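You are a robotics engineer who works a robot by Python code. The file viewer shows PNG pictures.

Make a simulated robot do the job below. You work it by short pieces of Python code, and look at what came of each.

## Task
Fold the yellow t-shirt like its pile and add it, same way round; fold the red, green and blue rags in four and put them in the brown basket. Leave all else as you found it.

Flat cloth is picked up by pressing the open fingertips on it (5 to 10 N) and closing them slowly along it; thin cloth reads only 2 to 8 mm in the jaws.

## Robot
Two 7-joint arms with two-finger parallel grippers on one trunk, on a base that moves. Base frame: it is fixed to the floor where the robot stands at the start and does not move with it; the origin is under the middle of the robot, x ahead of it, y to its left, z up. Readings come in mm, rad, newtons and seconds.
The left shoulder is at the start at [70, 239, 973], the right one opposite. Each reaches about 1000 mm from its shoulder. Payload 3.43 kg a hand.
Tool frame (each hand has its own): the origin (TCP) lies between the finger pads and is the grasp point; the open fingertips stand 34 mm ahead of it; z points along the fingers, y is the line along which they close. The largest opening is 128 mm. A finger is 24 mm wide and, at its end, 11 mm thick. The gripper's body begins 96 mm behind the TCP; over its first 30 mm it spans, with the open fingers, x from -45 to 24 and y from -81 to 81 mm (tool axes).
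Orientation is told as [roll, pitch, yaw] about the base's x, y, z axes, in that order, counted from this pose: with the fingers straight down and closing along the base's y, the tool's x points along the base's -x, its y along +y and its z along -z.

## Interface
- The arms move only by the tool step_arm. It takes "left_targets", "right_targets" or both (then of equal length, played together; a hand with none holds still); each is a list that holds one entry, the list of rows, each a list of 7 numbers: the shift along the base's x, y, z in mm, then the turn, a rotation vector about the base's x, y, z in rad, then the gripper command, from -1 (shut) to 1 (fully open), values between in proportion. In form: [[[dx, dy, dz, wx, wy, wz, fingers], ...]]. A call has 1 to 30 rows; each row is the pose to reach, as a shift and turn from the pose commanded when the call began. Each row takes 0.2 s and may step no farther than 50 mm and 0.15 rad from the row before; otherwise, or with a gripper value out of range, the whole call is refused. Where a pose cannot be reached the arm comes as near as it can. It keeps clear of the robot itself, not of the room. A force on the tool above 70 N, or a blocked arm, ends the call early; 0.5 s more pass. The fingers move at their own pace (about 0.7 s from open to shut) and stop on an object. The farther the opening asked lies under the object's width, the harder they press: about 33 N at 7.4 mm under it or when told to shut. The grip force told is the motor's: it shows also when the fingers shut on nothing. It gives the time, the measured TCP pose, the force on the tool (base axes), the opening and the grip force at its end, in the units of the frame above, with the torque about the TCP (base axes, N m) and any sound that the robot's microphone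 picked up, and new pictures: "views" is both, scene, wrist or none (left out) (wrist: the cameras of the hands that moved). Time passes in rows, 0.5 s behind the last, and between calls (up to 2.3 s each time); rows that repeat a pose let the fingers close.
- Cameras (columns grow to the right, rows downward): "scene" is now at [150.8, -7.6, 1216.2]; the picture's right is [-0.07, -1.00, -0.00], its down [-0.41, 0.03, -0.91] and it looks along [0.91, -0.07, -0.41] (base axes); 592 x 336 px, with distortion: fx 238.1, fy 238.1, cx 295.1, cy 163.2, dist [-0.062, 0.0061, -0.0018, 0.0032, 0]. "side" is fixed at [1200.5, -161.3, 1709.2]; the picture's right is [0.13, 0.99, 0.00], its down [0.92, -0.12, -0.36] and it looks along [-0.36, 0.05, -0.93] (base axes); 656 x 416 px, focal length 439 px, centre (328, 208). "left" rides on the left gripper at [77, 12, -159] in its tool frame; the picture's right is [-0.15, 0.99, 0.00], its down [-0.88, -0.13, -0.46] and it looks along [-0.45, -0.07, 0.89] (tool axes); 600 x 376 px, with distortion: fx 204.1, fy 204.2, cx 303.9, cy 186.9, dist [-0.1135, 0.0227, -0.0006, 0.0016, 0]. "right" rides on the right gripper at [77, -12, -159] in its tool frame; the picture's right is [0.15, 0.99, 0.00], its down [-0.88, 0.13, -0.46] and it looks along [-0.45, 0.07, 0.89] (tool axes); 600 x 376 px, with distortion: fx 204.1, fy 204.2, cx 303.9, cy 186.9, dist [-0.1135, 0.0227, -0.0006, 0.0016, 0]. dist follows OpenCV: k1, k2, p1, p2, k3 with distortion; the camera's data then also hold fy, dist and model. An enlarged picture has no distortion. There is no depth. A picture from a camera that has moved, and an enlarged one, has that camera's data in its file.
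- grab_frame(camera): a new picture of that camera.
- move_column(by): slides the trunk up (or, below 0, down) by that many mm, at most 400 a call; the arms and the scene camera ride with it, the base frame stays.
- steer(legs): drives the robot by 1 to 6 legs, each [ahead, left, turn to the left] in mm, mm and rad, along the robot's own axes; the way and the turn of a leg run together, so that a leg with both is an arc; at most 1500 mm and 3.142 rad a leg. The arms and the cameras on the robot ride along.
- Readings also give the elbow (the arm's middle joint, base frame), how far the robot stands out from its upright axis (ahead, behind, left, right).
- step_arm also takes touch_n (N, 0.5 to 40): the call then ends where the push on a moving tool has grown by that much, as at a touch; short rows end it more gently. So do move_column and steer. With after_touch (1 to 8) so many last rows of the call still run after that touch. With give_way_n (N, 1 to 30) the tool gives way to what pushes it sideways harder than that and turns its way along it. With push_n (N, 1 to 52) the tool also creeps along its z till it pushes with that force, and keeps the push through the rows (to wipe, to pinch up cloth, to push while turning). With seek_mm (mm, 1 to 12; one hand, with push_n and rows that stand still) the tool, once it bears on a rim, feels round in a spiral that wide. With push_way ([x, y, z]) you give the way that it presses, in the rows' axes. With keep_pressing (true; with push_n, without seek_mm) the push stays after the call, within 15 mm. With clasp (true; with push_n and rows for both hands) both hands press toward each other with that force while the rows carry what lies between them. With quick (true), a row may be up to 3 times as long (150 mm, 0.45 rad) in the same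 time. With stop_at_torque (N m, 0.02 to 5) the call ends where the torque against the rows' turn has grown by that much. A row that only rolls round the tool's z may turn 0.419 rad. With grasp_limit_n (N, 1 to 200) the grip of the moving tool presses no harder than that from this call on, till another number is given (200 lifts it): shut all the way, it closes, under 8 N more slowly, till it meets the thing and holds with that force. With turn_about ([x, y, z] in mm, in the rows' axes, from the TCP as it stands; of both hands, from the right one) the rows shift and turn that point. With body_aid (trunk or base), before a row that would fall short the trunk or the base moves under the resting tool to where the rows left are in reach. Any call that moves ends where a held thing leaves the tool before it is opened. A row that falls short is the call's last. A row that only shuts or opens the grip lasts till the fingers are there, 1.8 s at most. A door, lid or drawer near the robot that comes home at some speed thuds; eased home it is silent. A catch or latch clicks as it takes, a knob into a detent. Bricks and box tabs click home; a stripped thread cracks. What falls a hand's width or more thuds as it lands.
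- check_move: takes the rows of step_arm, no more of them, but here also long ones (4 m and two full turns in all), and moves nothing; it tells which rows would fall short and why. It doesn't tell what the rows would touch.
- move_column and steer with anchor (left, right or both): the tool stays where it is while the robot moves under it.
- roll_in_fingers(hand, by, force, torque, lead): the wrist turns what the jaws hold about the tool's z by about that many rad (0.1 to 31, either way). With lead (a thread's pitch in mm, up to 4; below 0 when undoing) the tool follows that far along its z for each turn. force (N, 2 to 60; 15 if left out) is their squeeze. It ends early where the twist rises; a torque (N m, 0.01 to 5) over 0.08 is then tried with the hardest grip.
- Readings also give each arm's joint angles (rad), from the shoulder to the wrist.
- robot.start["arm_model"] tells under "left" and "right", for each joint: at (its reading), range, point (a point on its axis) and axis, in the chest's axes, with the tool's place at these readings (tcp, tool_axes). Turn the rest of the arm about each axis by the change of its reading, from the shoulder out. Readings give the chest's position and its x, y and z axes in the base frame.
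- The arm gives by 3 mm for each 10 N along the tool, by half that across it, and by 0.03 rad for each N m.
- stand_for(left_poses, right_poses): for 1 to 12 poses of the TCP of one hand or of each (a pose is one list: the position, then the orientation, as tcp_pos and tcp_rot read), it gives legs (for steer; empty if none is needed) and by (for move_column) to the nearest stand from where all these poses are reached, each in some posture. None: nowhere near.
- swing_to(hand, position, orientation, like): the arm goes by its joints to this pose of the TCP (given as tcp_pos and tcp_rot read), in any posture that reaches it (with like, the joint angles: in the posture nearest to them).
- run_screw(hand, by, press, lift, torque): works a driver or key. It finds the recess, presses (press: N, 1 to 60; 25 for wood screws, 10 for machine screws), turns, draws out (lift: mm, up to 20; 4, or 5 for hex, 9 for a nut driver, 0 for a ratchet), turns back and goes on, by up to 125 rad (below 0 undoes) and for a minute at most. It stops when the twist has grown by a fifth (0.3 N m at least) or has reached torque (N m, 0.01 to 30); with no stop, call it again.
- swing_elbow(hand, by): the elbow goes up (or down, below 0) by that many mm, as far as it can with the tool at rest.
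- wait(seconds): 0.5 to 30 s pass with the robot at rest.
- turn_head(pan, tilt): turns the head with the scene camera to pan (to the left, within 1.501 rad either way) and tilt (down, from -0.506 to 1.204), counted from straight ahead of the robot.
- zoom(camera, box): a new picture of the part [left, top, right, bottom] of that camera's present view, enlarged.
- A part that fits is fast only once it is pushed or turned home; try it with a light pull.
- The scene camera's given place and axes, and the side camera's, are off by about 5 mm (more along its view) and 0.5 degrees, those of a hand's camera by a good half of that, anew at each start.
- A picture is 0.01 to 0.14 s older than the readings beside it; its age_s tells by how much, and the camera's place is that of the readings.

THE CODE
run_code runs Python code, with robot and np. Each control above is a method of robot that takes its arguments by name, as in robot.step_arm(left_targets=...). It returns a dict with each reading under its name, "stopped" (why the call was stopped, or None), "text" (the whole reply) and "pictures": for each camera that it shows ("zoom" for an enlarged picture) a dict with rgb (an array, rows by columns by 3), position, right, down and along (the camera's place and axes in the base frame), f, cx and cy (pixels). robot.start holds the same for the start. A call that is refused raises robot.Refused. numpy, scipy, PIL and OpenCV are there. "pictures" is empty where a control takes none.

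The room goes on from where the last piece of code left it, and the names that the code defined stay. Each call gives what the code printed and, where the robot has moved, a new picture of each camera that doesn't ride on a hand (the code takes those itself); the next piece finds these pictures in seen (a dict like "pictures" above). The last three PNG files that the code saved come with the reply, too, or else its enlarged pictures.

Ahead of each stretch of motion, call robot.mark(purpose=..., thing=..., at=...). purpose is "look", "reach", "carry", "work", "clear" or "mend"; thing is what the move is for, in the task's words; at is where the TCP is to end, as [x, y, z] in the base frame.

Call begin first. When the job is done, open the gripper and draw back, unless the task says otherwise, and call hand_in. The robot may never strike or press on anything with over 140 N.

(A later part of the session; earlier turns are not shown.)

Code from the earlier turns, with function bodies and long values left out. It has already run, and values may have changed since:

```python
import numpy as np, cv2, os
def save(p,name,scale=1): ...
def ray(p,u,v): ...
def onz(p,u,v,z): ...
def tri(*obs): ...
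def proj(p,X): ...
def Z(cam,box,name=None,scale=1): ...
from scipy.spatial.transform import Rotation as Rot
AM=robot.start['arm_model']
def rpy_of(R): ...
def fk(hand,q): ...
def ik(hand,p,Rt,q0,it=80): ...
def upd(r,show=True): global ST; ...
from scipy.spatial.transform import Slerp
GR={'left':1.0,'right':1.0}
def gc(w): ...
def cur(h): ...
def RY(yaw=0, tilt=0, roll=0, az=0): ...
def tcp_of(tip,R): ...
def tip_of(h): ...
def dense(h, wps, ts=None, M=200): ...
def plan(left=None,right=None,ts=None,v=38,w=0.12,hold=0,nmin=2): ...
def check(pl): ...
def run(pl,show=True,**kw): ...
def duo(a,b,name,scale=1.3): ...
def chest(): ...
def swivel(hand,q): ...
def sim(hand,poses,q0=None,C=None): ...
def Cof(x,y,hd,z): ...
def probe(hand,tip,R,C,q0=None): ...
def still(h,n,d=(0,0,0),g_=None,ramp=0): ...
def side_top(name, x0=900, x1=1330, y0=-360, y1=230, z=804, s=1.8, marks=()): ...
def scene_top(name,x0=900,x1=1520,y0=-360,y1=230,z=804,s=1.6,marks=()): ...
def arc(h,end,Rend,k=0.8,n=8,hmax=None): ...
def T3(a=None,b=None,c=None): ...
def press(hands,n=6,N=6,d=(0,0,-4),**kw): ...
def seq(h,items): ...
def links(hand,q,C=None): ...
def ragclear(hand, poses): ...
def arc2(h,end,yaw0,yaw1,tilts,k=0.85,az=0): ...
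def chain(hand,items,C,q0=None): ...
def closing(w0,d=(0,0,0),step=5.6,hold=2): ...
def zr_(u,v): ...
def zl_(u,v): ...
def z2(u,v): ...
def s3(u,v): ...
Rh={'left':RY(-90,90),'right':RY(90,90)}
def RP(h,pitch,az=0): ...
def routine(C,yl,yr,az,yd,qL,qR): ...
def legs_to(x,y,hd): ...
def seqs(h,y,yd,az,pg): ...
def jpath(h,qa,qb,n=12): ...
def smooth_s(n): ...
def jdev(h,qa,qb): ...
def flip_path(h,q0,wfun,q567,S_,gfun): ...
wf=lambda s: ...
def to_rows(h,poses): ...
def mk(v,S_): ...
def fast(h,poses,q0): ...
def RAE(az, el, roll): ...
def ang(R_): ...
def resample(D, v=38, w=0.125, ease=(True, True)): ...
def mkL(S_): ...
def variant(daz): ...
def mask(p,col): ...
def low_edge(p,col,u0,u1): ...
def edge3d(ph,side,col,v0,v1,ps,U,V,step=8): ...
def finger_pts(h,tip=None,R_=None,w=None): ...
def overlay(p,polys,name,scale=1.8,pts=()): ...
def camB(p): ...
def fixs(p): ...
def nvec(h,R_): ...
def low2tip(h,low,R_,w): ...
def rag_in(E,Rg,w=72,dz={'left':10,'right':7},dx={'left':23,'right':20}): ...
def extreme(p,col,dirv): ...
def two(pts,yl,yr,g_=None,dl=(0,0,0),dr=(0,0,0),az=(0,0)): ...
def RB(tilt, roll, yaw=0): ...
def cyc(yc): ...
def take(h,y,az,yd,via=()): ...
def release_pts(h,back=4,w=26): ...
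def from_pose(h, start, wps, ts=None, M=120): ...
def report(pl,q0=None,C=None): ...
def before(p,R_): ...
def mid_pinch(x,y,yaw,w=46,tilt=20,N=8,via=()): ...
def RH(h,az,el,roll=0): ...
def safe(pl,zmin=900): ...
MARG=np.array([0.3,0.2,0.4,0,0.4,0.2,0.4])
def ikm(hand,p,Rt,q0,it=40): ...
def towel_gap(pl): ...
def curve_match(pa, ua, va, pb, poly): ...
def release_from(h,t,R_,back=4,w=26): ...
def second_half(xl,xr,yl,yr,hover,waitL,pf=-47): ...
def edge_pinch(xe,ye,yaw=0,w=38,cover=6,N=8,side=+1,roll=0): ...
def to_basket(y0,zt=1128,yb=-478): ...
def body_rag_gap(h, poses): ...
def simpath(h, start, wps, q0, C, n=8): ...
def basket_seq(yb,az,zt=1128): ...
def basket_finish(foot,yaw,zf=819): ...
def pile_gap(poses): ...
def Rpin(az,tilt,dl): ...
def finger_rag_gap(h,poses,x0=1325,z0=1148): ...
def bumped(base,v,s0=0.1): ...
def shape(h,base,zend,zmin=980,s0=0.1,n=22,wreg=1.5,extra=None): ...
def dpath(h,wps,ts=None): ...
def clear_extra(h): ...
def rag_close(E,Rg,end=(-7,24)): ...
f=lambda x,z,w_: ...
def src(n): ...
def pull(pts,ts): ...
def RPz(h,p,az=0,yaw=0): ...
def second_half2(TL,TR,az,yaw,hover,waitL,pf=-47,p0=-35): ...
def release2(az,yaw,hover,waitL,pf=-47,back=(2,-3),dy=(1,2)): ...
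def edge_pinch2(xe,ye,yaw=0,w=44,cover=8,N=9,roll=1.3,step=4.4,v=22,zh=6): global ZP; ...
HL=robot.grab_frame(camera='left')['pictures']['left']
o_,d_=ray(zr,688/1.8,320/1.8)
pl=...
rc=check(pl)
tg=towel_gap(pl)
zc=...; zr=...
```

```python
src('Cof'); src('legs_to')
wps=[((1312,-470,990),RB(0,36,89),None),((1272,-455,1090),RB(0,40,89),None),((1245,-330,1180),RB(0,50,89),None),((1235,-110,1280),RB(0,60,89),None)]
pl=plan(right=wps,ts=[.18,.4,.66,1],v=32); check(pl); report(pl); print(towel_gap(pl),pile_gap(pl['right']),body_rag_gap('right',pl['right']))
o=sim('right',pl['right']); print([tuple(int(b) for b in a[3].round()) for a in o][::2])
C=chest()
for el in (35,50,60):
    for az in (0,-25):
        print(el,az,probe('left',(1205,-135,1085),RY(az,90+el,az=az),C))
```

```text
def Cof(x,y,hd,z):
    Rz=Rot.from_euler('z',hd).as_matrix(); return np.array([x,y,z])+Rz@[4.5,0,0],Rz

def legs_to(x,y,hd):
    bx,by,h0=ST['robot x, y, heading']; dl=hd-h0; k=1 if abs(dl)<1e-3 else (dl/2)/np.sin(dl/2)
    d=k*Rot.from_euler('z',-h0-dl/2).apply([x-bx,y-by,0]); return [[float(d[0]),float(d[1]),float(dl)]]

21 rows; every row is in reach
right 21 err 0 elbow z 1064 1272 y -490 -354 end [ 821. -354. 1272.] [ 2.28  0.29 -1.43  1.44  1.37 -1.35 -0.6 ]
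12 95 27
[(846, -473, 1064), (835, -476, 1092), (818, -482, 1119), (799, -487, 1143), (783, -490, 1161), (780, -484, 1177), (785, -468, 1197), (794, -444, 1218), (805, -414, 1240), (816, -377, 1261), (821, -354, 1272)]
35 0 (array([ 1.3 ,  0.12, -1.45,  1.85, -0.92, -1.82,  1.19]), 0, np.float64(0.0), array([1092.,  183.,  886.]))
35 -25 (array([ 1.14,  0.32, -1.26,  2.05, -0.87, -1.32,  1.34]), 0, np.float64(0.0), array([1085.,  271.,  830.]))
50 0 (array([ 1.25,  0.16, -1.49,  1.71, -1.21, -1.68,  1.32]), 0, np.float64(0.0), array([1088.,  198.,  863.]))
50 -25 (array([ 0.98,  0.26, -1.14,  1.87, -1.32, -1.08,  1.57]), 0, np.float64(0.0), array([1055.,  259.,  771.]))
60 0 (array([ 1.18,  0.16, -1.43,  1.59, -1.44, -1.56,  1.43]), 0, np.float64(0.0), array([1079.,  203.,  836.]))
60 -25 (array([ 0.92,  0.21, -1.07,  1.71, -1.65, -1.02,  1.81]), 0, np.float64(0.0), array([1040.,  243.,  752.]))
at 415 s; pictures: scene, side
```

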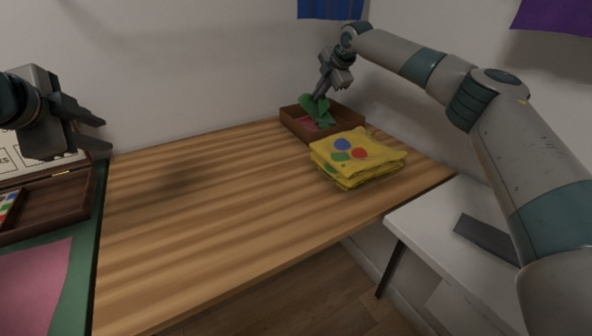

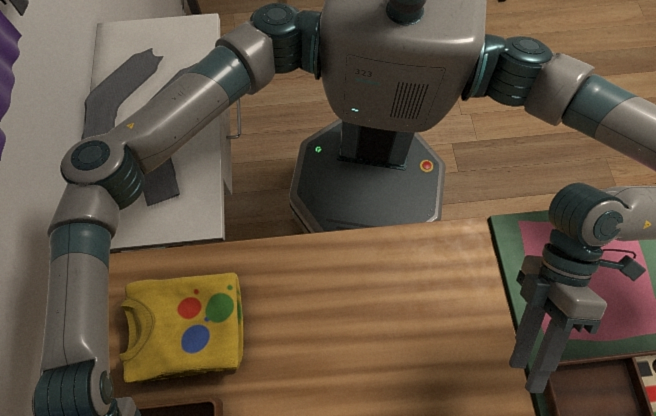

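```python
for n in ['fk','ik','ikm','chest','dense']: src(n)
print(np.array(AM['left']['range']).round(2).tolist(),MARG); print(np.array(AM['right']['range']).round(2).tolist())
print(Rh['left'].round(2),Rh['right'].round(2))
def manifold(h,tip,R_,C,q0,steps=14,d=0.1):
    c_,Rc_=C; p=Rc_.T@(tcp_of(tip,R_)-c_); Rt=Rc_.T@R_; out=[]; rg=np.array(AM[h]['range'])
    for sg in (-1,1):
        q=np.array(q0,float); prev=None; res=[]
        for k in range(steps):
            x0,R0_,J,el=fk(h,q); J=np.array(J,float); nv=np.linalg.svd(J)[2][-1]
            if prev is None:
                nv=nv*np.sign((fk(h,q+1e-3*nv)[3]-el)[2])*sg
            elif nv@prev<0: nv=-nv
            prev=nv; q,ep,er,el=ik(h,p,Rt,q+d*nv,it=6)
            if ep>2 or (q<rg[:,0]+MARG).any() or (q>rg[:,1]-MARG).any(): break
            res.append((q.round(2),(Rc_@el+c_).round()))
        out=res[::-1] if sg<0 else out+res
    return out
for el in (35,45):
    q_=probe('left',(1205,-135,1085),RY(0,90+el),C)[0]
    for a in manifold('left',(1205,-135,1085),RY(0,90+el),C,q_)[::3]: print(el,a)
```

```text
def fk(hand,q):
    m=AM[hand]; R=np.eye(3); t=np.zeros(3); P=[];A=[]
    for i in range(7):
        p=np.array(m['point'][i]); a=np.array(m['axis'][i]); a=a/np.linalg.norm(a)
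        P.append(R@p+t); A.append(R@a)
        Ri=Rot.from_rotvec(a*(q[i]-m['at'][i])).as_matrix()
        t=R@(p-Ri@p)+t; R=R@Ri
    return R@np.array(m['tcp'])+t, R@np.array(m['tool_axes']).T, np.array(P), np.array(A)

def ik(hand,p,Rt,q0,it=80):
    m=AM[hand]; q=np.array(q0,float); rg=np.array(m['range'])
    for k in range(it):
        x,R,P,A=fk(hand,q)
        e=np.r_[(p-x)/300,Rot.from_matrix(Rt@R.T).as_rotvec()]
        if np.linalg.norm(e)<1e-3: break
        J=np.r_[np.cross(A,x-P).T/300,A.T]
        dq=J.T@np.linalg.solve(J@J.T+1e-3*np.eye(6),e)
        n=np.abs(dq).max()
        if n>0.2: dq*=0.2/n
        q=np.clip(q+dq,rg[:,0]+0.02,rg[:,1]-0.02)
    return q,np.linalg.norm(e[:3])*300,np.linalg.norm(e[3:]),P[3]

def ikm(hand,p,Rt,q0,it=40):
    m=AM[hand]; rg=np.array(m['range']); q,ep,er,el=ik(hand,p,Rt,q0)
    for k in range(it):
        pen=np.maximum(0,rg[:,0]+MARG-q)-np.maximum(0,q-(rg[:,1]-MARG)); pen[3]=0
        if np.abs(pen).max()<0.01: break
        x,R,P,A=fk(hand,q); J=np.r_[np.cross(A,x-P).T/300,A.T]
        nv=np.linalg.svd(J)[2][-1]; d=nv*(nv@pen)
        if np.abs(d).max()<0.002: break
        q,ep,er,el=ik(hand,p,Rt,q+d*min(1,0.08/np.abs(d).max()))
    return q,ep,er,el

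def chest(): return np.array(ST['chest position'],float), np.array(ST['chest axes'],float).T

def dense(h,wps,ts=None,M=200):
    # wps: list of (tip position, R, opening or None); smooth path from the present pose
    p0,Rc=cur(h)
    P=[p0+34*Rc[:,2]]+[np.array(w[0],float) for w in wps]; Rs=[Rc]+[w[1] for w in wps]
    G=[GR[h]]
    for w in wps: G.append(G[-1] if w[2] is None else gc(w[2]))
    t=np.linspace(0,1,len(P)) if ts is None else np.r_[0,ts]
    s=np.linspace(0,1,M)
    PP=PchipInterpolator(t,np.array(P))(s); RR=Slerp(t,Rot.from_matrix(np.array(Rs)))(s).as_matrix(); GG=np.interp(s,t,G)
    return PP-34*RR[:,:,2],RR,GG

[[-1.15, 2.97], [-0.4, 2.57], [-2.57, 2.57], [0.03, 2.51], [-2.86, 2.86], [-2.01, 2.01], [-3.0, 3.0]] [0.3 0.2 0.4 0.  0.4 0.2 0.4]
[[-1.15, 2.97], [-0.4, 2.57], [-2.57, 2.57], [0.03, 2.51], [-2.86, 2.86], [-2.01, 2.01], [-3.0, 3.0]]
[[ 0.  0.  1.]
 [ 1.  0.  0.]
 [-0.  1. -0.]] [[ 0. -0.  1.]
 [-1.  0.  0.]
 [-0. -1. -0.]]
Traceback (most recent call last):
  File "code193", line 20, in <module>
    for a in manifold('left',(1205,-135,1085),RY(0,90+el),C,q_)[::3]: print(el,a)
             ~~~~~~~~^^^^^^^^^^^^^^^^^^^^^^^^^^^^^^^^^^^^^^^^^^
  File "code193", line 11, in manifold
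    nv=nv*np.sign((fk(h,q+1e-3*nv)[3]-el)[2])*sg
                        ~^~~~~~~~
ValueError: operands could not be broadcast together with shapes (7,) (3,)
at 415 s; pictures: none, as the robot has not moved
```

```python
def manifold(h,tip,R_,C,q0,steps=16,d=0.1):
    c_,Rc_=C; p=Rc_.T@(tcp_of(tip,R_)-c_); Rt=Rc_.T@R_; out=[]; rg=np.array(AM[h]['range'])
    for sg in (-1,1):
        q=np.array(q0,float); prev=None; res=[]
        for k in range(steps):
            x0,R0_,P_,A_=fk(h,q); J=np.r_[np.cross(A_,x0-P_).T/300,A_.T]; nv=np.linalg.svd(J)[2][-1]
            if prev is None: nv=nv*np.sign((fk(h,q+1e-3*nv)[2][3]-P_[3])[2])*sg
            elif nv@prev<0: nv=-nv
            prev=nv; q,ep,er,el=ik(h,p,Rt,q+d*nv,it=6)
            if ep>2 or (q<rg[:,0]+MARG).any() or (q>rg[:,1]-MARG).any(): break
            res.append((q.round(2),(Rc_@el+c_).round()))
        out=res[::-1] if sg<0 else out+res
    return out
for el,az in ((35,0),(35,-15),(45,-15)):
    q_=probe('left',(1205,-135,1085),RY(az,90+el,az=az),C)[0]
    for a in manifold('left',(1205,-135,1085),RY(az,90+el,az=az),C,q_)[::3]: print(el,az,a)
# two-hand lay in the basket from several stands
def body_pts(p,R_,w_=0):
    pts=[p+R_@[a,b,c_] for a in(-45,24) for b in(-81,81) for c_ in(-96,-130)]+[p+R_@[97,0,-159]]
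    return np.array(pts)
lay=[('start',1262,1095,-20),('touch',1272,1035,-25),('half',1362,915,-45),('fin',1305,828,-66)]
for stand in ((551,77.9,-0.3),(551,77.9,-0.42),(565,55,-0.4),(570,40,-0.35)):
    Cb=Cof(*stand,997); print(stand)
    for h,y_,az in (('left',-412,-25),('right',-520,-5)):
        q0=[2.0,0.5,-1.5,1.5,0.7,-1.5,0.1]
        q_=probe(h,(1262,y_,1095),RP(h,-20,az),Cb,q0)[0]
        out,q=simpath(h,((1262,y_,1095),RP(h,-20,az)),[(n_,(x,y_,z),RP(h,p_,az)) for n_,x,z,p_ in lay],q_,Cb)
        for a in out: print('  ',h,a)
```

```text
35 0 (array([ 0.7 , -0.2 , -0.74,  1.85, -1.38, -1.03,  0.85]), array([930., 100., 693.]))
35 0 (array([ 0.81, -0.09, -0.88,  1.85, -1.29, -1.21,  0.9 ]), array([978., 129., 719.]))
35 0 (array([ 0.94, -0.  , -1.03,  1.85, -1.2 , -1.39,  0.96]), array([1020.,  153.,  756.]))
35 0 (array([ 1.07,  0.06, -1.19,  1.85, -1.11, -1.56,  1.04]), array([1054.,  170.,  801.]))
35 0 (array([ 1.21,  0.11, -1.35,  1.85, -1.  , -1.72,  1.13]), array([1080.,  180.,  851.]))
35 -15 (array([ 0.61, -0.17, -0.62,  1.99, -1.09, -0.76,  0.75]), array([913., 121., 668.]))
35 -15 (array([ 0.71, -0.04, -0.76,  1.99, -1.08, -0.93,  0.87]), array([961., 157., 689.]))
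35 -15 (array([ 0.83,  0.06, -0.91,  1.99, -1.06, -1.11,  0.99]), array([1006.,  188.,  722.]))
35 -15 (array([ 0.96,  0.15, -1.06,  1.99, -1.01, -1.27,  1.09]), array([1044.,  212.,  765.]))
35 -15 (array([ 1.1 ,  0.21, -1.23,  1.99, -0.95, -1.43,  1.2 ]), array([1074.,  229.,  814.]))
35 -15 (array([ 1.3 ,  0.26, -1.45,  1.99, -0.85, -1.62,  1.35]), array([1102.,  239.,  886.]))
35 -15 (array([ 1.45,  0.26, -1.62,  1.99, -0.76, -1.75,  1.47]), array([1113.,  238.,  942.]))
45 -15 (array([ 0.58, -0.16, -0.59,  1.88, -1.47, -0.58,  1.13]), array([905., 129., 659.]))
45 -15 (array([ 0.68, -0.03, -0.74,  1.88, -1.4 , -0.77,  1.17]), array([952., 165., 678.]))
45 -15 (array([ 0.79,  0.07, -0.89,  1.88, -1.33, -0.96,  1.22]), array([995., 196., 708.]))
45 -15 (array([ 0.91,  0.16, -1.05,  1.88, -1.26, -1.14,  1.28]), array([1034.,  219.,  748.]))
45 -15 (array([ 1.05,  0.22, -1.22,  1.88, -1.19, -1.31,  1.35]), array([1065.,  234.,  794.]))
45 -15 (array([ 1.24,  0.26, -1.45,  1.88, -1.08, -1.52,  1.45]), array([1095.,  243.,  862.]))
45 -15 (array([ 1.38,  0.27, -1.63,  1.88, -0.99, -1.67,  1.53]), array([1109.,  240.,  916.]))
(551, 77.9, -0.3)
   left ('start', 0, 545, array([1012.,   36., 1132.]), array([ 1.9 , -0.26, -1.55,  1.02,  0.7 , -1.2 , -0.1 ]))
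   left ('touch', 0, 546, array([1023.,   37., 1102.]), array([ 1.83, -0.25, -1.56,  1.02,  0.71, -1.18, -0.08]))
   left ('half', 84, 512, array([ 998.,   -8., 1050.]), array([ 1.69, -0.38, -1.44,  0.16,  1.15, -0.88, -0.69]))
   left ('fin', 136, 512, array([1001.,   -8., 1026.]), array([ 1.64, -0.38, -1.51,  0.1 ,  1.52, -1.04, -0.75]))
   right ('start', 0, 19, array([ 692., -565., 1091.]), array([ 1.92,  0.96, -1.59,  1.55,  1.19, -0.74, -1.  ]))
   right ('touch', 0, 21, array([ 704., -563., 1078.]), array([ 1.87,  0.94, -1.63,  1.53,  1.19, -0.74, -1.01]))
   right ('half', 0, 31, array([ 836., -482., 1066.]), array([ 1.76,  0.59, -1.66,  0.94,  1.53, -0.9 , -1.43]))
   right ('fin', 0, 74, array([ 860., -461., 1055.]), array([ 1.73,  0.52, -1.72,  0.81,  1.63, -1.2 , -1.55]))
(551, 77.9, -0.42)
   left ('start', 0, 552, array([1048.,   37., 1136.]), array([ 1.9 , -0.1 , -1.57,  1.18,  0.68, -1.3 , -0.04]))
   left ('touch', 0, 553, array([1059.,   39., 1107.]), array([ 1.83, -0.08, -1.58,  1.18,  0.69, -1.27, -0.01]))
   left ('half', 0, 537, array([1052.,    8., 1044.]), array([ 1.67, -0.16, -1.47,  0.66,  0.98, -1.03, -0.38]))
   left ('fin', 0, 535, array([1047.,   -2., 1012.]), array([ 1.58, -0.19, -1.35,  0.58,  1.2 , -1.14, -0.46]))
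   right ('start', 0, 10, array([ 686., -550., 1102.]), array([ 1.89,  0.78, -1.59,  1.44,  1.23, -0.68, -1.04]))
   right ('touch', 0, 12, array([ 700., -548., 1087.]), array([ 1.84,  0.76, -1.62,  1.42,  1.24, -0.69, -1.05]))
   right ('half', 0, 26, array([ 840., -445., 1063.]), array([ 1.73,  0.36, -1.62,  0.72,  1.61, -0.9 , -1.57]))
   right ('fin', 0, 102, array([ 870., -410., 1047.]), array([ 1.69,  0.26, -1.68,  0.52,  1.67, -1.21, -1.71]))
(565, 55, -0.4)
   left ('start', 0, 555, array([1068.,   36., 1142.]), array([ 1.91, -0.07, -1.57,  1.29,  0.68, -1.35, -0.  ]))
   left ('touch', 0, 556, array([1080.,   38., 1112.]), array([ 1.84, -0.05, -1.58,  1.29,  0.69, -1.32,  0.03]))
   left ('half', 0, 557, array([1084.,   21., 1046.]), array([ 1.67, -0.09, -1.49,  0.86,  0.96, -1.08, -0.27]))
   left ('fin', 0, 557, array([1083.,   15., 1009.]), array([ 1.58, -0.1 , -1.39,  0.8 ,  1.19, -1.17, -0.33]))
   right ('start', 0, 8, array([ 693., -579., 1102.]), array([ 1.91,  0.83, -1.59,  1.56,  1.15, -0.73, -0.92]))
   right ('touch', 0, 10, array([ 705., -577., 1088.]), array([ 1.86,  0.81, -1.63,  1.54,  1.16, -0.73, -0.94]))
   right ('half', 0, 19, array([ 836., -493., 1070.]), array([ 1.76,  0.46, -1.67,  0.94,  1.53, -0.89, -1.39]))
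   right ('fin', 0, 65, array([ 859., -470., 1057.]), array([ 1.72,  0.38, -1.72,  0.81,  1.63, -1.19, -1.52]))
(570, 40, -0.35)
   left ('start', 0, 555, array([1066.,   37., 1145.]), array([ 1.92, -0.09, -1.56,  1.31,  0.69, -1.34,  0.  ]))
   left ('touch', 0, 556, array([1079.,   38., 1114.]), array([ 1.84, -0.08, -1.57,  1.31,  0.69, -1.32,  0.03]))
   left ('half', 0, 556, array([1084.,   21., 1047.]), array([ 1.68, -0.12, -1.5 ,  0.88,  0.97, -1.08, -0.27]))
   left ('fin', 0, 557, array([1083.,   15., 1009.]), array([ 1.58, -0.13, -1.39,  0.82,  1.2 , -1.17, -0.34]))
   right ('start', 0, -10, array([ 700., -600., 1098.]), array([ 1.92,  0.91, -1.59,  1.65,  1.1 , -0.78, -0.86]))
   right ('touch', 0, -10, array([ 712., -598., 1085.]), array([ 1.87,  0.89, -1.62,  1.63,  1.1 , -0.78, -0.87]))
   right ('half', 0, -2, array([ 836., -524., 1073.]), array([ 1.78,  0.56, -1.68,  1.09,  1.46, -0.9 , -1.27]))
   right ('fin', 0, 46, array([ 858., -506., 1062.]), array([ 1.74,  0.49, -1.74,  0.98,  1.6 , -1.19, -1.4 ]))
at 415 s; pictures: none, as the robot has not moved
```

```python
wps=[((1318,-468,990),RB(0,35,89),None),((1290,-440,1090),RB(0,37,89),None),((1258,-300,1180),RB(0,46,84),None),((1225,-70,1305),RB(0,62,68),None)]
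pl=plan(right=wps,ts=[.17,.38,.64,1],v=32); rc=check(pl); report(pl); tg=towel_gap(pl); print(tg,pile_gap(pl['right']),body_rag_gap('right',pl['right']))
print([tuple(int(b) for b in (a[0]+34*a[1][:,2]).round()) for a in pl['right']])
if tg>12 and safe(pl,960) and 'every row' in rc['text'] and body_rag_gap('right',pl['right'])>10:
    robot.mark(purpose='mend',thing='green rag',at=pl['right'][-1][0].round().tolist())
    r=run(pl)
    HR=robot.grab_frame(camera='right')['pictures']['right']; HL=robot.grab_frame(camera='left')['pictures']['left']; duo(HL,HR,'a.png'); zc=fixs(Z('scene',[150,0,290,110],'b.png',1.8))
```

```text
22 rows; every row is in reach
right 22 err 0 elbow z 1064 1315 y -472 -243 end [ 826. -243. 1315.] [ 2.41  0.04 -1.54  1.26  1.31 -1.58 -0.31]
41 96 18
[(1343, -470, 920), (1335, -469, 942), (1324, -469, 971), (1315, -467, 1001), (1306, -462, 1031), (1299, -453, 1060), (1291, -441, 1088), (1283, -422, 1111), (1276, -397, 1129), (1271, -370, 1143), (1266, -342, 1157), (1261, -315, 1172), (1256, -288, 1187), (1251, -262, 1202), (1247, -235, 1217), (1243, -209, 1232), (1239, -182, 1247), (1235, -155, 1261), (1232, -128, 1276), (1228, -100, 1290), (1226, -80, 1300), (1225, -70, 1305)]
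t 420.6 stopped: None
  left [1215.9, 148.6, 1007.0] [0.848, -0.161, -1.758] F [-2.4, -0.1, -1.5] w 40.1 g 0.0 elb [1025.0, 536.0, 1091.0] q [1.922, 0.986, -1.47, 2.248, 1.152, -1.475, -0.112]
  right [1197.1, -58.7, 1321.5] [-1.082, 0.002, 1.185] F [-1.8, -0.3, 0.5] w 3.7 g 5.8 elb [825.0, -246.0, 1316.0] q [2.403, 0.047, -1.52, 1.269, 1.293, -1.602, -0.311]
   right joints allow a turn about the tool's z of: [3.491, -2.618] | robot x, y, heading: [551.0, 77.9, -0.3] | stands out: [690.0, 300.0, 650.0, 310.0] | chest position: [554.9, 77.5, 997.0]
at 422 s; pictures: scene, side, a.png, b.png
```

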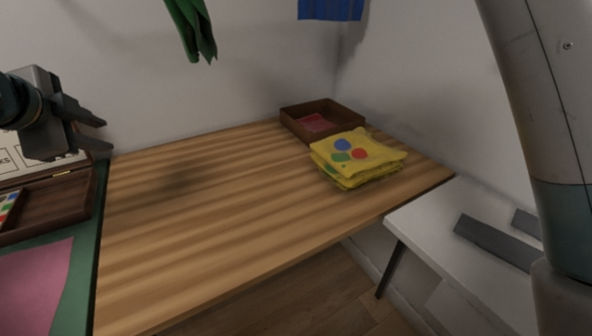

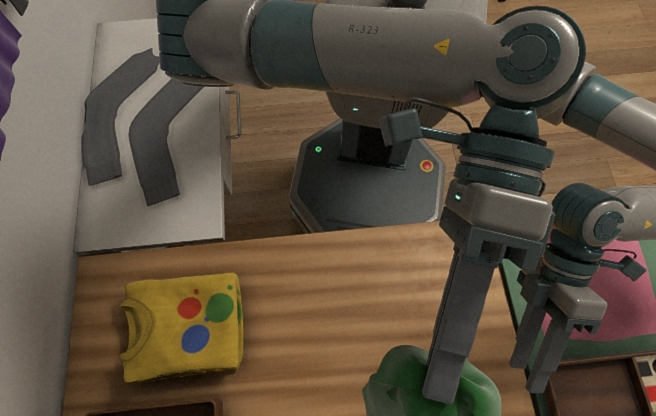

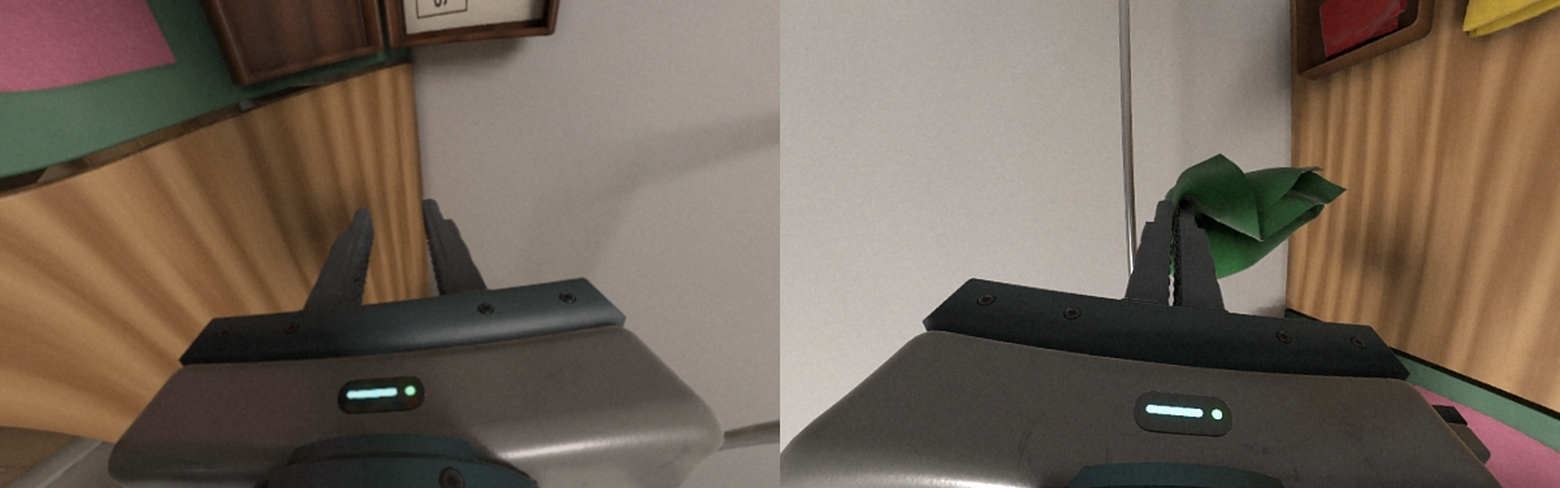

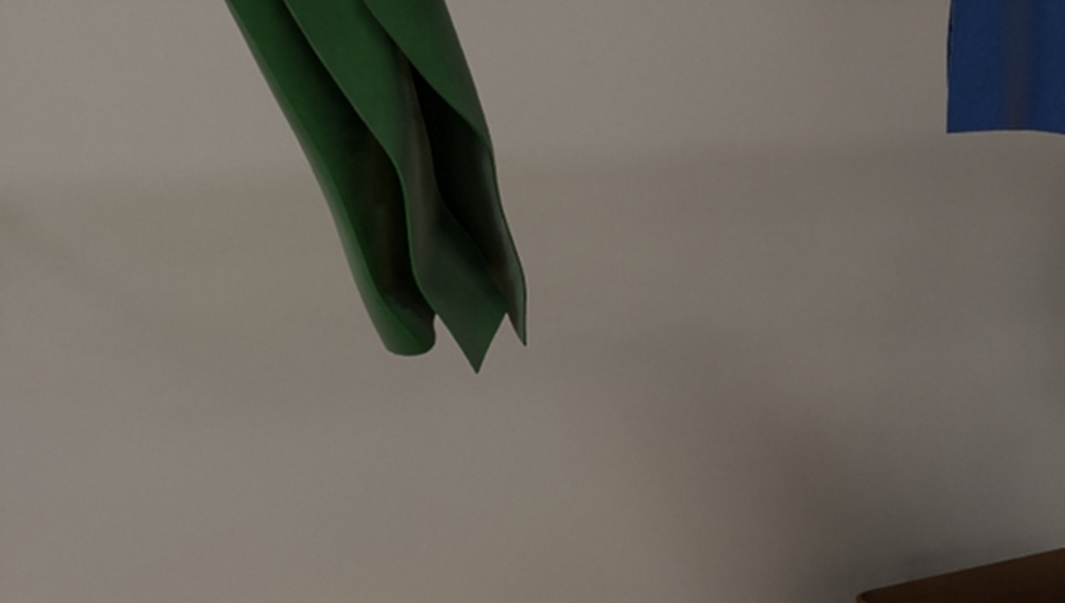

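```python
zr=Z('right',[290,105,450,225],'a.png',1.8); zc=fixs(Z('scene',[160,0,240,70],'b.png',1.9)); zs=Z('side',[340,330,520,416],'c.png',1.5)
```

```text
at 424 s; pictures: a.png, b.png, c.png
```

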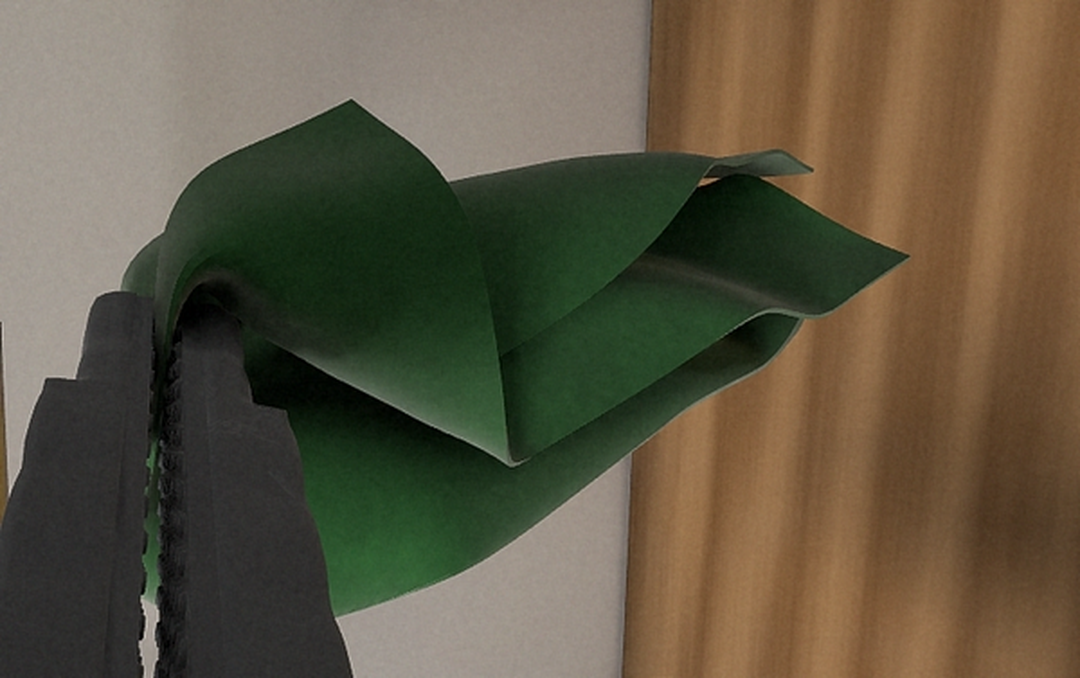

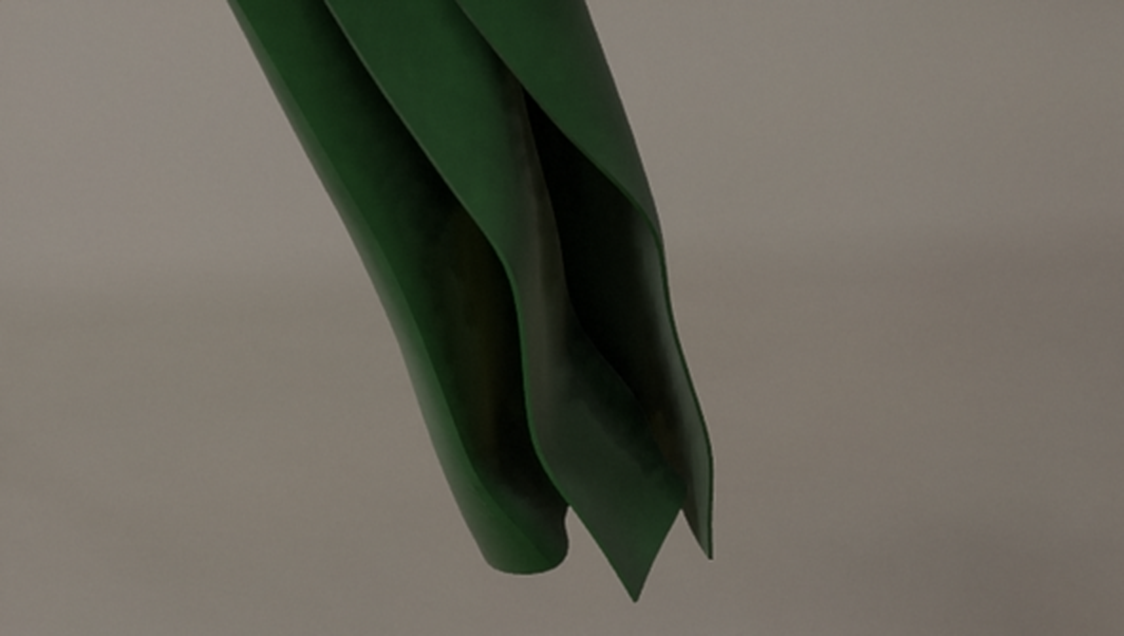

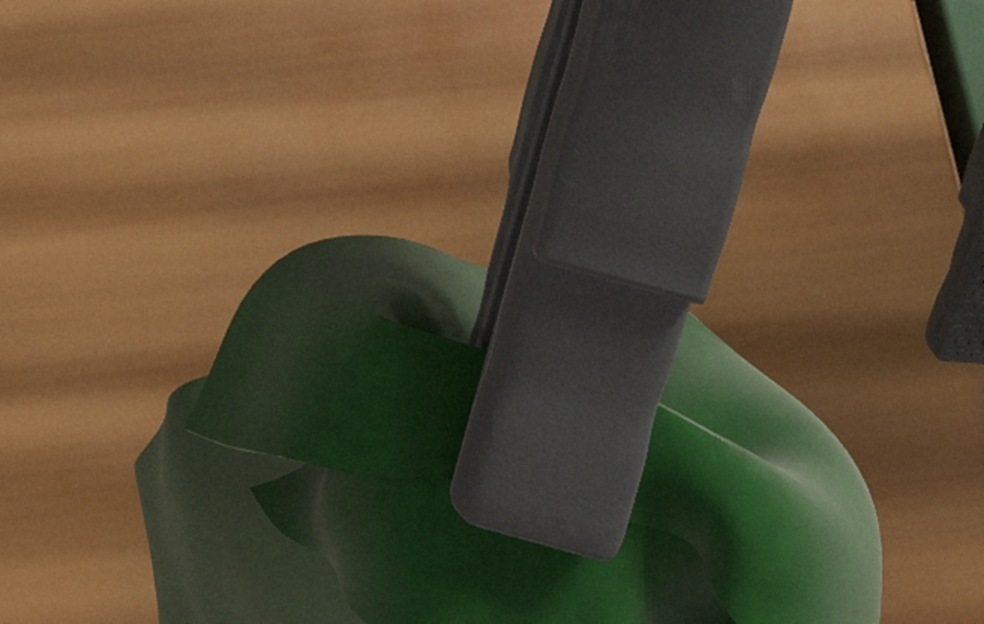

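```python
A_=lambda u,v:(zr,u/1.8,v/1.8); B_=lambda u,v:(zc,u/1.9,v/1.9)
c_in=tri(A_(908,257),B_(635,601)); c_out=tri(A_(812,171),B_(711,557)); print('inner corner',c_in); print('outer corner',c_out)
for a in ((800,322),(785,345),(770,362)):
    print('fold',a,curve_match(zr,a[0]/1.8,a[1]/1.8,zc,np.array([(485,558),(500,571),(525,574),(550,570),(566,555),(566,520)])/1.9))
side_in=np.array([(325,0),(400,115),(470,215),(508,265),(522,340),(533,435),(565,500),(635,601)])/1.9
for a in ((880,275),(850,295),(820,316),(770,310),(700,350),(600,415)): print('inner side edge',a,curve_match(zr,a[0]/1.8,a[1]/1.8,zc,side_in))
end_in=np.array([(635,601),(660,552),(681,510),(660,440)])/1.9
for a in ((870,238),(820,212),(770,182)): print('inner end edge',a,curve_match(zr,a[0]/1.8,a[1]/1.8,zc,end_in))
side_out=np.array([(458,0),(525,90),(600,165),(645,210),(661,245),(675,330),(712,455),(711,557)])/1.9
for a in ((798,160),(780,151),(740,158),(708,168),(680,215),(600,290)): print('outer side edge',a,curve_match(zr,a[0]/1.8,a[1]/1.8,zc,side_out))
end_out=np.array([(711,557),(683,510),(650,440)])/1.9
for a in ((790,173),(760,175)): print('outer end edge',a,curve_match(zr,a[0]/1.8,a[1]/1.8,zc,end_out))
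print(tip_of('right'))
```

```text
inner corner (array([1196.40701412,  -87.71889138, 1099.31343121]), [0.9, 0.9])
outer corner (array([1220.59178492, -112.90500738, 1101.66871088]), [0.6, 0.6])
fold (800, 322) (array([1221.,  -72., 1103.]), np.float64(0.4))
fold (785, 345) (array([1226.,  -66., 1102.]), np.float64(0.3))
fold (770, 362) (array([1228.,  -61., 1105.]), np.float64(0.2))
inner side edge (880, 275) (array([1200.,  -84., 1106.]), np.float64(0.1))
inner side edge (850, 295) (array([1201.,  -79., 1116.]), np.float64(0.5))
inner side edge (820, 316) (array([1200.,  -74., 1130.]), np.float64(0.4))
inner side edge (770, 310) (array([1214.,  -76., 1130.]), np.float64(0.2))
inner side edge (700, 350) (array([1197.,  -68., 1182.]), np.float64(0.2))
inner side edge (600, 415) (array([1201.,  -56., 1210.]), np.float64(0.5))
inner end edge (870, 238) (array([1202.,  -94., 1106.]), np.float64(0.2))
inner end edge (820, 212) (array([1213., -102., 1110.]), np.float64(0.2))
inner end edge (770, 182) (array([1226., -111., 1112.]), np.float64(5.8))
outer side edge (798, 160) (array([1211., -114., 1124.]), np.float64(0.2))
outer side edge (780, 151) (array([1215., -117., 1126.]), np.float64(2.9))
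outer side edge (740, 158) (array([1220., -116., 1135.]), np.float64(0.0))
outer side edge (708, 168) (array([1203., -109., 1173.]), np.float64(0.3))
outer side edge (680, 215) (array([1199.,  -98., 1188.]), np.float64(0.2))
outer side edge (600, 290) (array([1202.,  -83., 1209.]), np.float64(0.4))
outer end edge (790, 173) (array([1227., -114., 1100.]), np.float64(0.3))
outer end edge (760, 175) (array([1235., -114., 1102.]), np.float64(0.2))
[1224.90014876  -70.02547743 1305.53487269]
at 424 s; pictures: none, as the robot has not moved
```

```python
AZ1,EL1=-14,45
R1=RY(AZ1,90+EL1,az=AZ1); print(R1.round(2))
pre=np.array([1222,-62,1106.])
mid=Slerp([0,1],Rot.from_matrix([cur('left')[1],R1]))(0.5).as_matrix()
base=dpath('left',[((1228,45,1062),mid,None),(pre,R1,36)],ts=[0.5,1])
print('plain',sim('left',base[::8]+[base[-1]])[-1])
bl=shape('left',base,990,zmin=960,s0=0.0,extra=lambda P_: np.array([max(0,880-(p+R_@[0,0,-236])[2])/10 for p,R_,_ in P_[::2]]))
br=dpath('right',[(tip_of('right')+[0,0,45],cur('right')[1],None),(tip_of('right')+[0,0,45.01],cur('right')[1],None)],ts=[0.55,1])
pl=resample({'left':bl,'right':br},v=30); check(pl); report(pl)
print([tuple(int(b) for b in (a[0]+34*a[1][:,2]).round()) for a in pl['left']])
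print([tuple(int(b) for b in (a[0]-236*a[1][:,2]).round()) for a in pl['left']][::2])
print([tuple(int(b) for b in a[3].round()) for a in sim('left',pl['left'])][::2])
```

```text
[[ 0.69  0.24  0.69]
 [-0.17  0.97 -0.17]
 [-0.71 -0.    0.71]]
plain (array([ 1.12463756,  0.39932205, -1.25827264,  2.02041472, -1.08885141,
       -1.36814969,  1.3695057 ]), np.float64(0.0015709266721039778), np.float64(7.068437460544359e-07), array([1084.40982453,  308.16325196,  830.51179568]))
left cost 0.32 bump [-0.02  0.27  0.32  0.03  0.19  0.08  0.02 -0.17  0.1 ]
21 rows; every row is in reach
left 21 err 0 elbow z 985 1134 y 305 530 end [1118.  305.  985.] [ 1.56  0.42 -1.8   2.02 -0.88 -1.78  1.64]
right 21 err 0 elbow z 1314 1325 y -242 -219 end [ 820. -220. 1326.] [ 2.44 -0.   -1.5   1.09  1.32 -1.6  -0.44]
[(1240, 135, 989), (1239, 125, 998), (1239, 111, 1010), (1238, 95, 1022), (1237, 79, 1035), (1236, 63, 1047), (1235, 48, 1058), (1235, 35, 1066), (1234, 25, 1073), (1233, 15, 1079), (1233, 7, 1084), (1232, -1, 1088), (1231, -9, 1092), (1230, -16, 1095), (1229, -23, 1098), (1228, -30, 1101), (1227, -37, 1103), (1225, -45, 1105), (1224, -53, 1106), (1223, -59, 1106), (1222, -62, 1106)]
[(1048, 201, 1167), (1053, 174, 1196), (1045, 138, 1215), (1017, 105, 1206), (989, 85, 1169), (973, 73, 1119), (972, 63, 1065), (985, 53, 1012), (1007, 36, 965), (1028, 7, 929), (1037, -16, 915)]
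[(1030, 530, 1093), (1044, 501, 1109), (1059, 464, 1126), (1069, 432, 1135), (1079, 408, 1130), (1089, 390, 1113), (1099, 376, 1088), (1107, 365, 1060), (1113, 351, 1030), (1117, 325, 1001), (1118, 305, 985)]
at 424 s; pictures: scene, side
```

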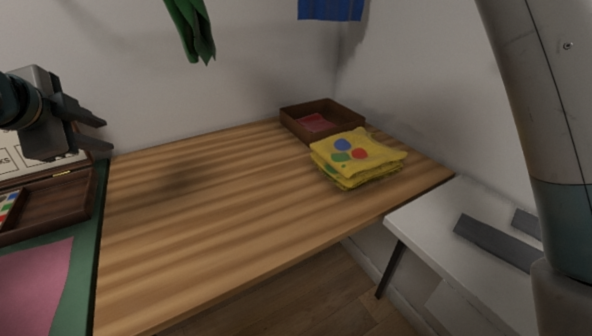

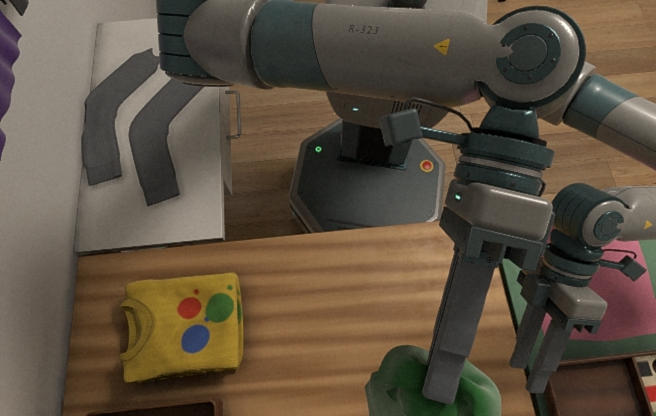

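```python
def hand_spheres(p,R_,g_):
    w_=(g_+1)*64; S_=[]
    for sg in (1,-1):
        for z_,r_ in ((26,12),(5,13),(-20,15),(-50,17),(-80,19)): S_.append((p+R_@[0,sg*(w_/2+6+(4 if z_<-10 else 0)),z_],r_))
    for b in (-52,-18,18,52): S_.append((p+R_@[-10,b,-118],38))
    S_+= [(p+R_@[0,0,-160],52),(p+R_@[0,0,-200],52),(p+R_@[0,0,-236],58),(p+R_@[80,0,-162],26)]
    return S_
def hands_gap(pl):
    n_=max(len(x) for x in pl.values()); g_=1e3; where=None
    P_={h:pl[h] if h in pl else [(*cur(h),GR[h])]*n_ for h in('left','right')}
    E_={h:[a[3] for a in sim(h,P_[h])] for h in P_}
    for i in range(n_):
        S_={}
        for h in P_:
            S_[h]=hand_spheres(*P_[h][i]); wr=P_[h][i][0]-236*P_[h][i][1][:,2]
            S_[h]+=[(wr+(E_[h][i]-wr)*s,52) for s in (0.2,0.4,0.6,0.8,1)]
        for k,(a,ra) in enumerate(S_['left']):
            for m,(b,rb) in enumerate(S_['right']):
                d=np.linalg.norm(a-b)-ra-rb
                if d<g_: g_=d; where=(i,k,m)
    return round(g_),where
R1=RY(AZ1+180,90+EL1,az=AZ1); print(R1.round(2))
mid=Slerp([0,1],Rot.from_matrix([cur('left')[1],R1]))(0.5).as_matrix()
base=dpath('left',[((1228,45,1062),mid,None),(pre,R1,36)],ts=[0.5,1])
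print('plain',sim('left',base[::8]+[base[-1]])[-1])
bl=shape('left',base,990,zmin=960,s0=0.0,extra=lambda P_: np.array([max(0,880-(p+R_@[0,0,-236])[2])/10 for p,R_,_ in P_[::2]]))
pl=resample({'left':bl,'right':br},v=30); check(pl); report(pl); print(hands_gap(pl))
print([tuple(int(b) for b in (a[0]+34*a[1][:,2]).round()) for a in pl['left']])
print([tuple(int(b) for b in (a[0]-236*a[1][:,2]).round()) for a in pl['left']][::2])
print([tuple(int(b) for b in a[3].round()) for a in sim('left',pl['left'])][::2])
```

```text
[[-0.69 -0.24  0.69]
 [ 0.17 -0.97 -0.17]
 [ 0.71 -0.    0.71]]
plain (array([ 1.60801328,  0.40569548, -1.85503229,  2.02050487, -0.84480973,
       -1.82569818, -1.46212606]), np.float64(0.13147299804909568), np.float64(0.0003886299260818631), array([1118.28085381,  300.45532139, 1002.91968341]))
left cost 0.48 bump [ 0.06 -0.06 -0.5  -0.04  0.3   0.    0.12  0.2  -0.02]
25 rows; every row is in reach
left 25 err 0 elbow z 978 1107 y 303 541 end [1118.  303.  991.] [ 1.58  0.41 -1.82  2.02 -0.87 -1.8  -1.49]
right 25 err 0 elbow z 1314 1325 y -242 -219 end [ 820. -220. 1326.] [ 2.44 -0.   -1.5   1.09  1.32 -1.6  -0.44]
(163, (2, 16, 13))
[(1241, 139, 988), (1243, 137, 996), (1245, 133, 1006), (1248, 128, 1015), (1249, 124, 1023), (1250, 119, 1029), (1251, 114, 1035), (1252, 110, 1040), (1252, 105, 1044), (1252, 100, 1049), (1252, 94, 1052), (1252, 89, 1056), (1251, 83, 1059), (1251, 76, 1063), (1250, 69, 1066), (1249, 62, 1070), (1247, 53, 1073), (1246, 43, 1077), (1243, 31, 1082), (1240, 17, 1086), (1236, 0, 1092), (1232, -20, 1097), (1227, -40, 1101), (1224, -55, 1105), (1222, -62, 1106)]
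[(1050, 205, 1167), (1061, 204, 1189), (1054, 205, 1190), (1034, 207, 1167), (1017, 206, 1129), (1006, 201, 1084), (1006, 192, 1035), (1015, 177, 987), (1033, 153, 943), (1054, 120, 910), (1067, 72, 894), (1052, 14, 903), (1037, -16, 915)]
[(1027, 535, 1092), (1027, 530, 1104), (1024, 532, 1107), (1022, 538, 1101), (1023, 541, 1087), (1030, 538, 1067), (1042, 528, 1042), (1055, 511, 1017), (1070, 485, 996), (1087, 449, 983), (1104, 397, 979), (1116, 336, 985), (1118, 303, 991)]
at 424 s; pictures: scene, side
```

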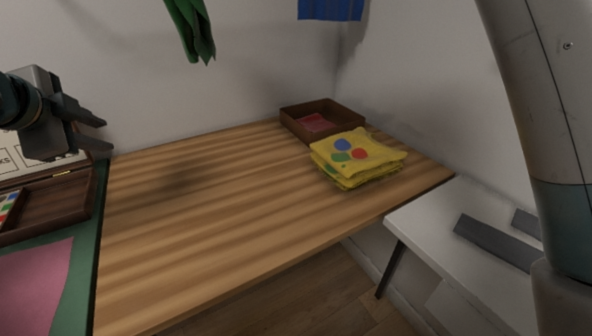

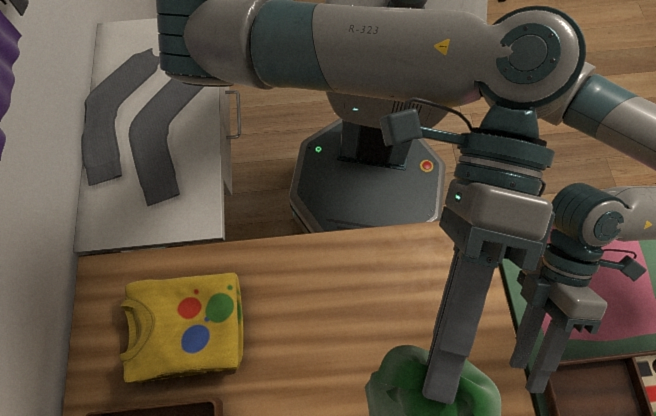

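```python
pl=resample({'left':base,'right':br},v=30); rc=check(pl); report(pl); hg=hands_gap(pl); print(hg)
wz=min((a[0]-236*a[1][:,2])[2] for a in pl['left']); print('wrist z',wz)
if safe(pl,960) and 'every row' in rc['text'] and hg[0]>30 and wz>890:
    robot.mark(purpose='reach',thing='green rag',at=pl['left'][-1][0].round().tolist())
    r=run(pl)
    zl=Z('left',[235,85,385,205],'a.png',1.8); zc=fixs(Z('scene',[155,0,245,80],'b.png',1.8)); zr=Z('right',[330,105,450,195],'c.png',1.6)
```

```text
20 rows; left hand would fall short: row 15, 16, 17, 18, 19, 20 (row 15: joint 3, 6 at its end (1 is at the shoulder); short by 8.0 mm and 0.105 rad; another posture of the arm reaches the last pose; with body_aid the robot looks for a place from which the rows are in reach)
left 20 err 64 elbow z 997 1285 y 103 528 end [1118.  301.  999.] [ 1.6   0.41 -1.84  2.02 -0.85 -1.82 -1.47]
right 20 err 0 elbow z 1314 1325 y -242 -219 end [ 820. -220. 1326.] [ 2.44 -0.   -1.5   1.09  1.32 -1.6  -0.44]
(100, (15, 22, 13))
wrist z 915.0811690796321
at 424 s; pictures: scene, side
```

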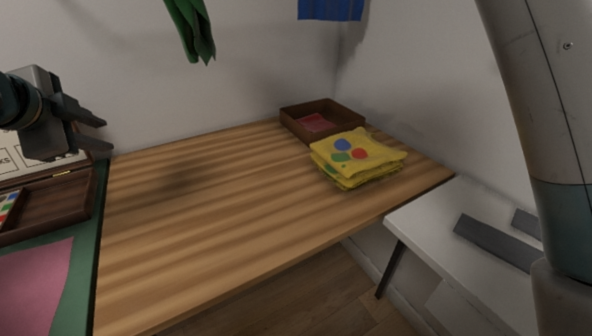

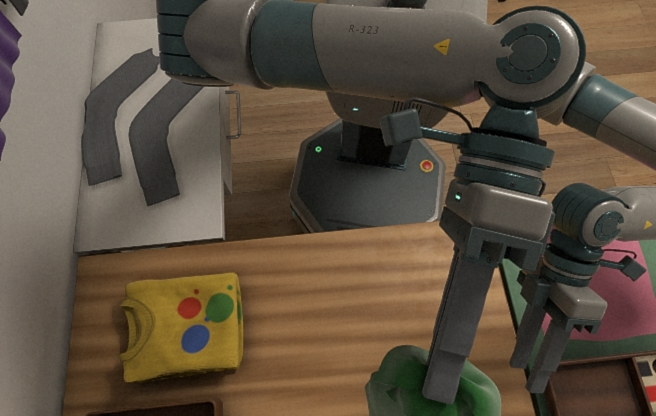

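```python
pl=resample({'left':bl,'right':br},v=30,w=0.135); rc=check(pl); report(pl); hg=hands_gap(pl); print(hg)
wz=min((a[0]-236*a[1][:,2])[2] for a in pl['left']); print('wrist z',wz)
if safe(pl,960) and 'every row' in rc['text'] and hg[0]>30 and wz>888:
    robot.mark(purpose='reach',thing='green rag',at=pl['left'][-1][0].round().tolist())
    r=run(pl)
    zl=Z('left',[235,85,385,205],'a.png',1.8); zc=fixs(Z('scene',[155,0,245,80],'b.png',1.8)); zr=Z('right',[330,105,450,195],'c.png',1.6)
```

```text
23 rows; every row is in reach
left 23 err 0 elbow z 978 1107 y 303 541 end [1118.  303.  992.] [ 1.58  0.41 -1.82  2.02 -0.87 -1.8  -1.49]
right 23 err 0 elbow z 1314 1325 y -242 -219 end [ 820. -220. 1326.] [ 2.44 -0.   -1.5   1.09  1.32 -1.6  -0.44]
(163, (2, 16, 13))
wrist z 894.7795559800852
t 428.7 stopped: None
  left [1198.7, -56.5, 1082.3] [3.138, 0.789, -0.25] F [-4.9, -0.3, -1.0] w 37.1 g 0.0 elb [1117.0, 308.0, 967.0] q [1.508, 0.429, -1.723, 2.037, -0.911, -1.742, -1.55]
  right [1197.3, -59.7, 1366.6] [-1.082, 0.0, 1.185] F [-1.3, 0.3, 0.3] w 3.7 g 6.1 elb [819.0, -223.0, 1327.0] q [2.44, 0.0, -1.491, 1.101, 1.309, -1.611, -0.435]
   left joints allow a turn about the tool's z of: [1.745, -5.236] | right joints allow a turn about the tool's z of: [3.665, -2.443] | robot x, y, heading: [551.0, 77.9, -0.3] | stands out: [700.0, 300.0, 460.0, 300.0] | chest position: [555.1, 76.6, 997.4]
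at 429 s; pictures: scene, side, a.png, b.png, c.png
```

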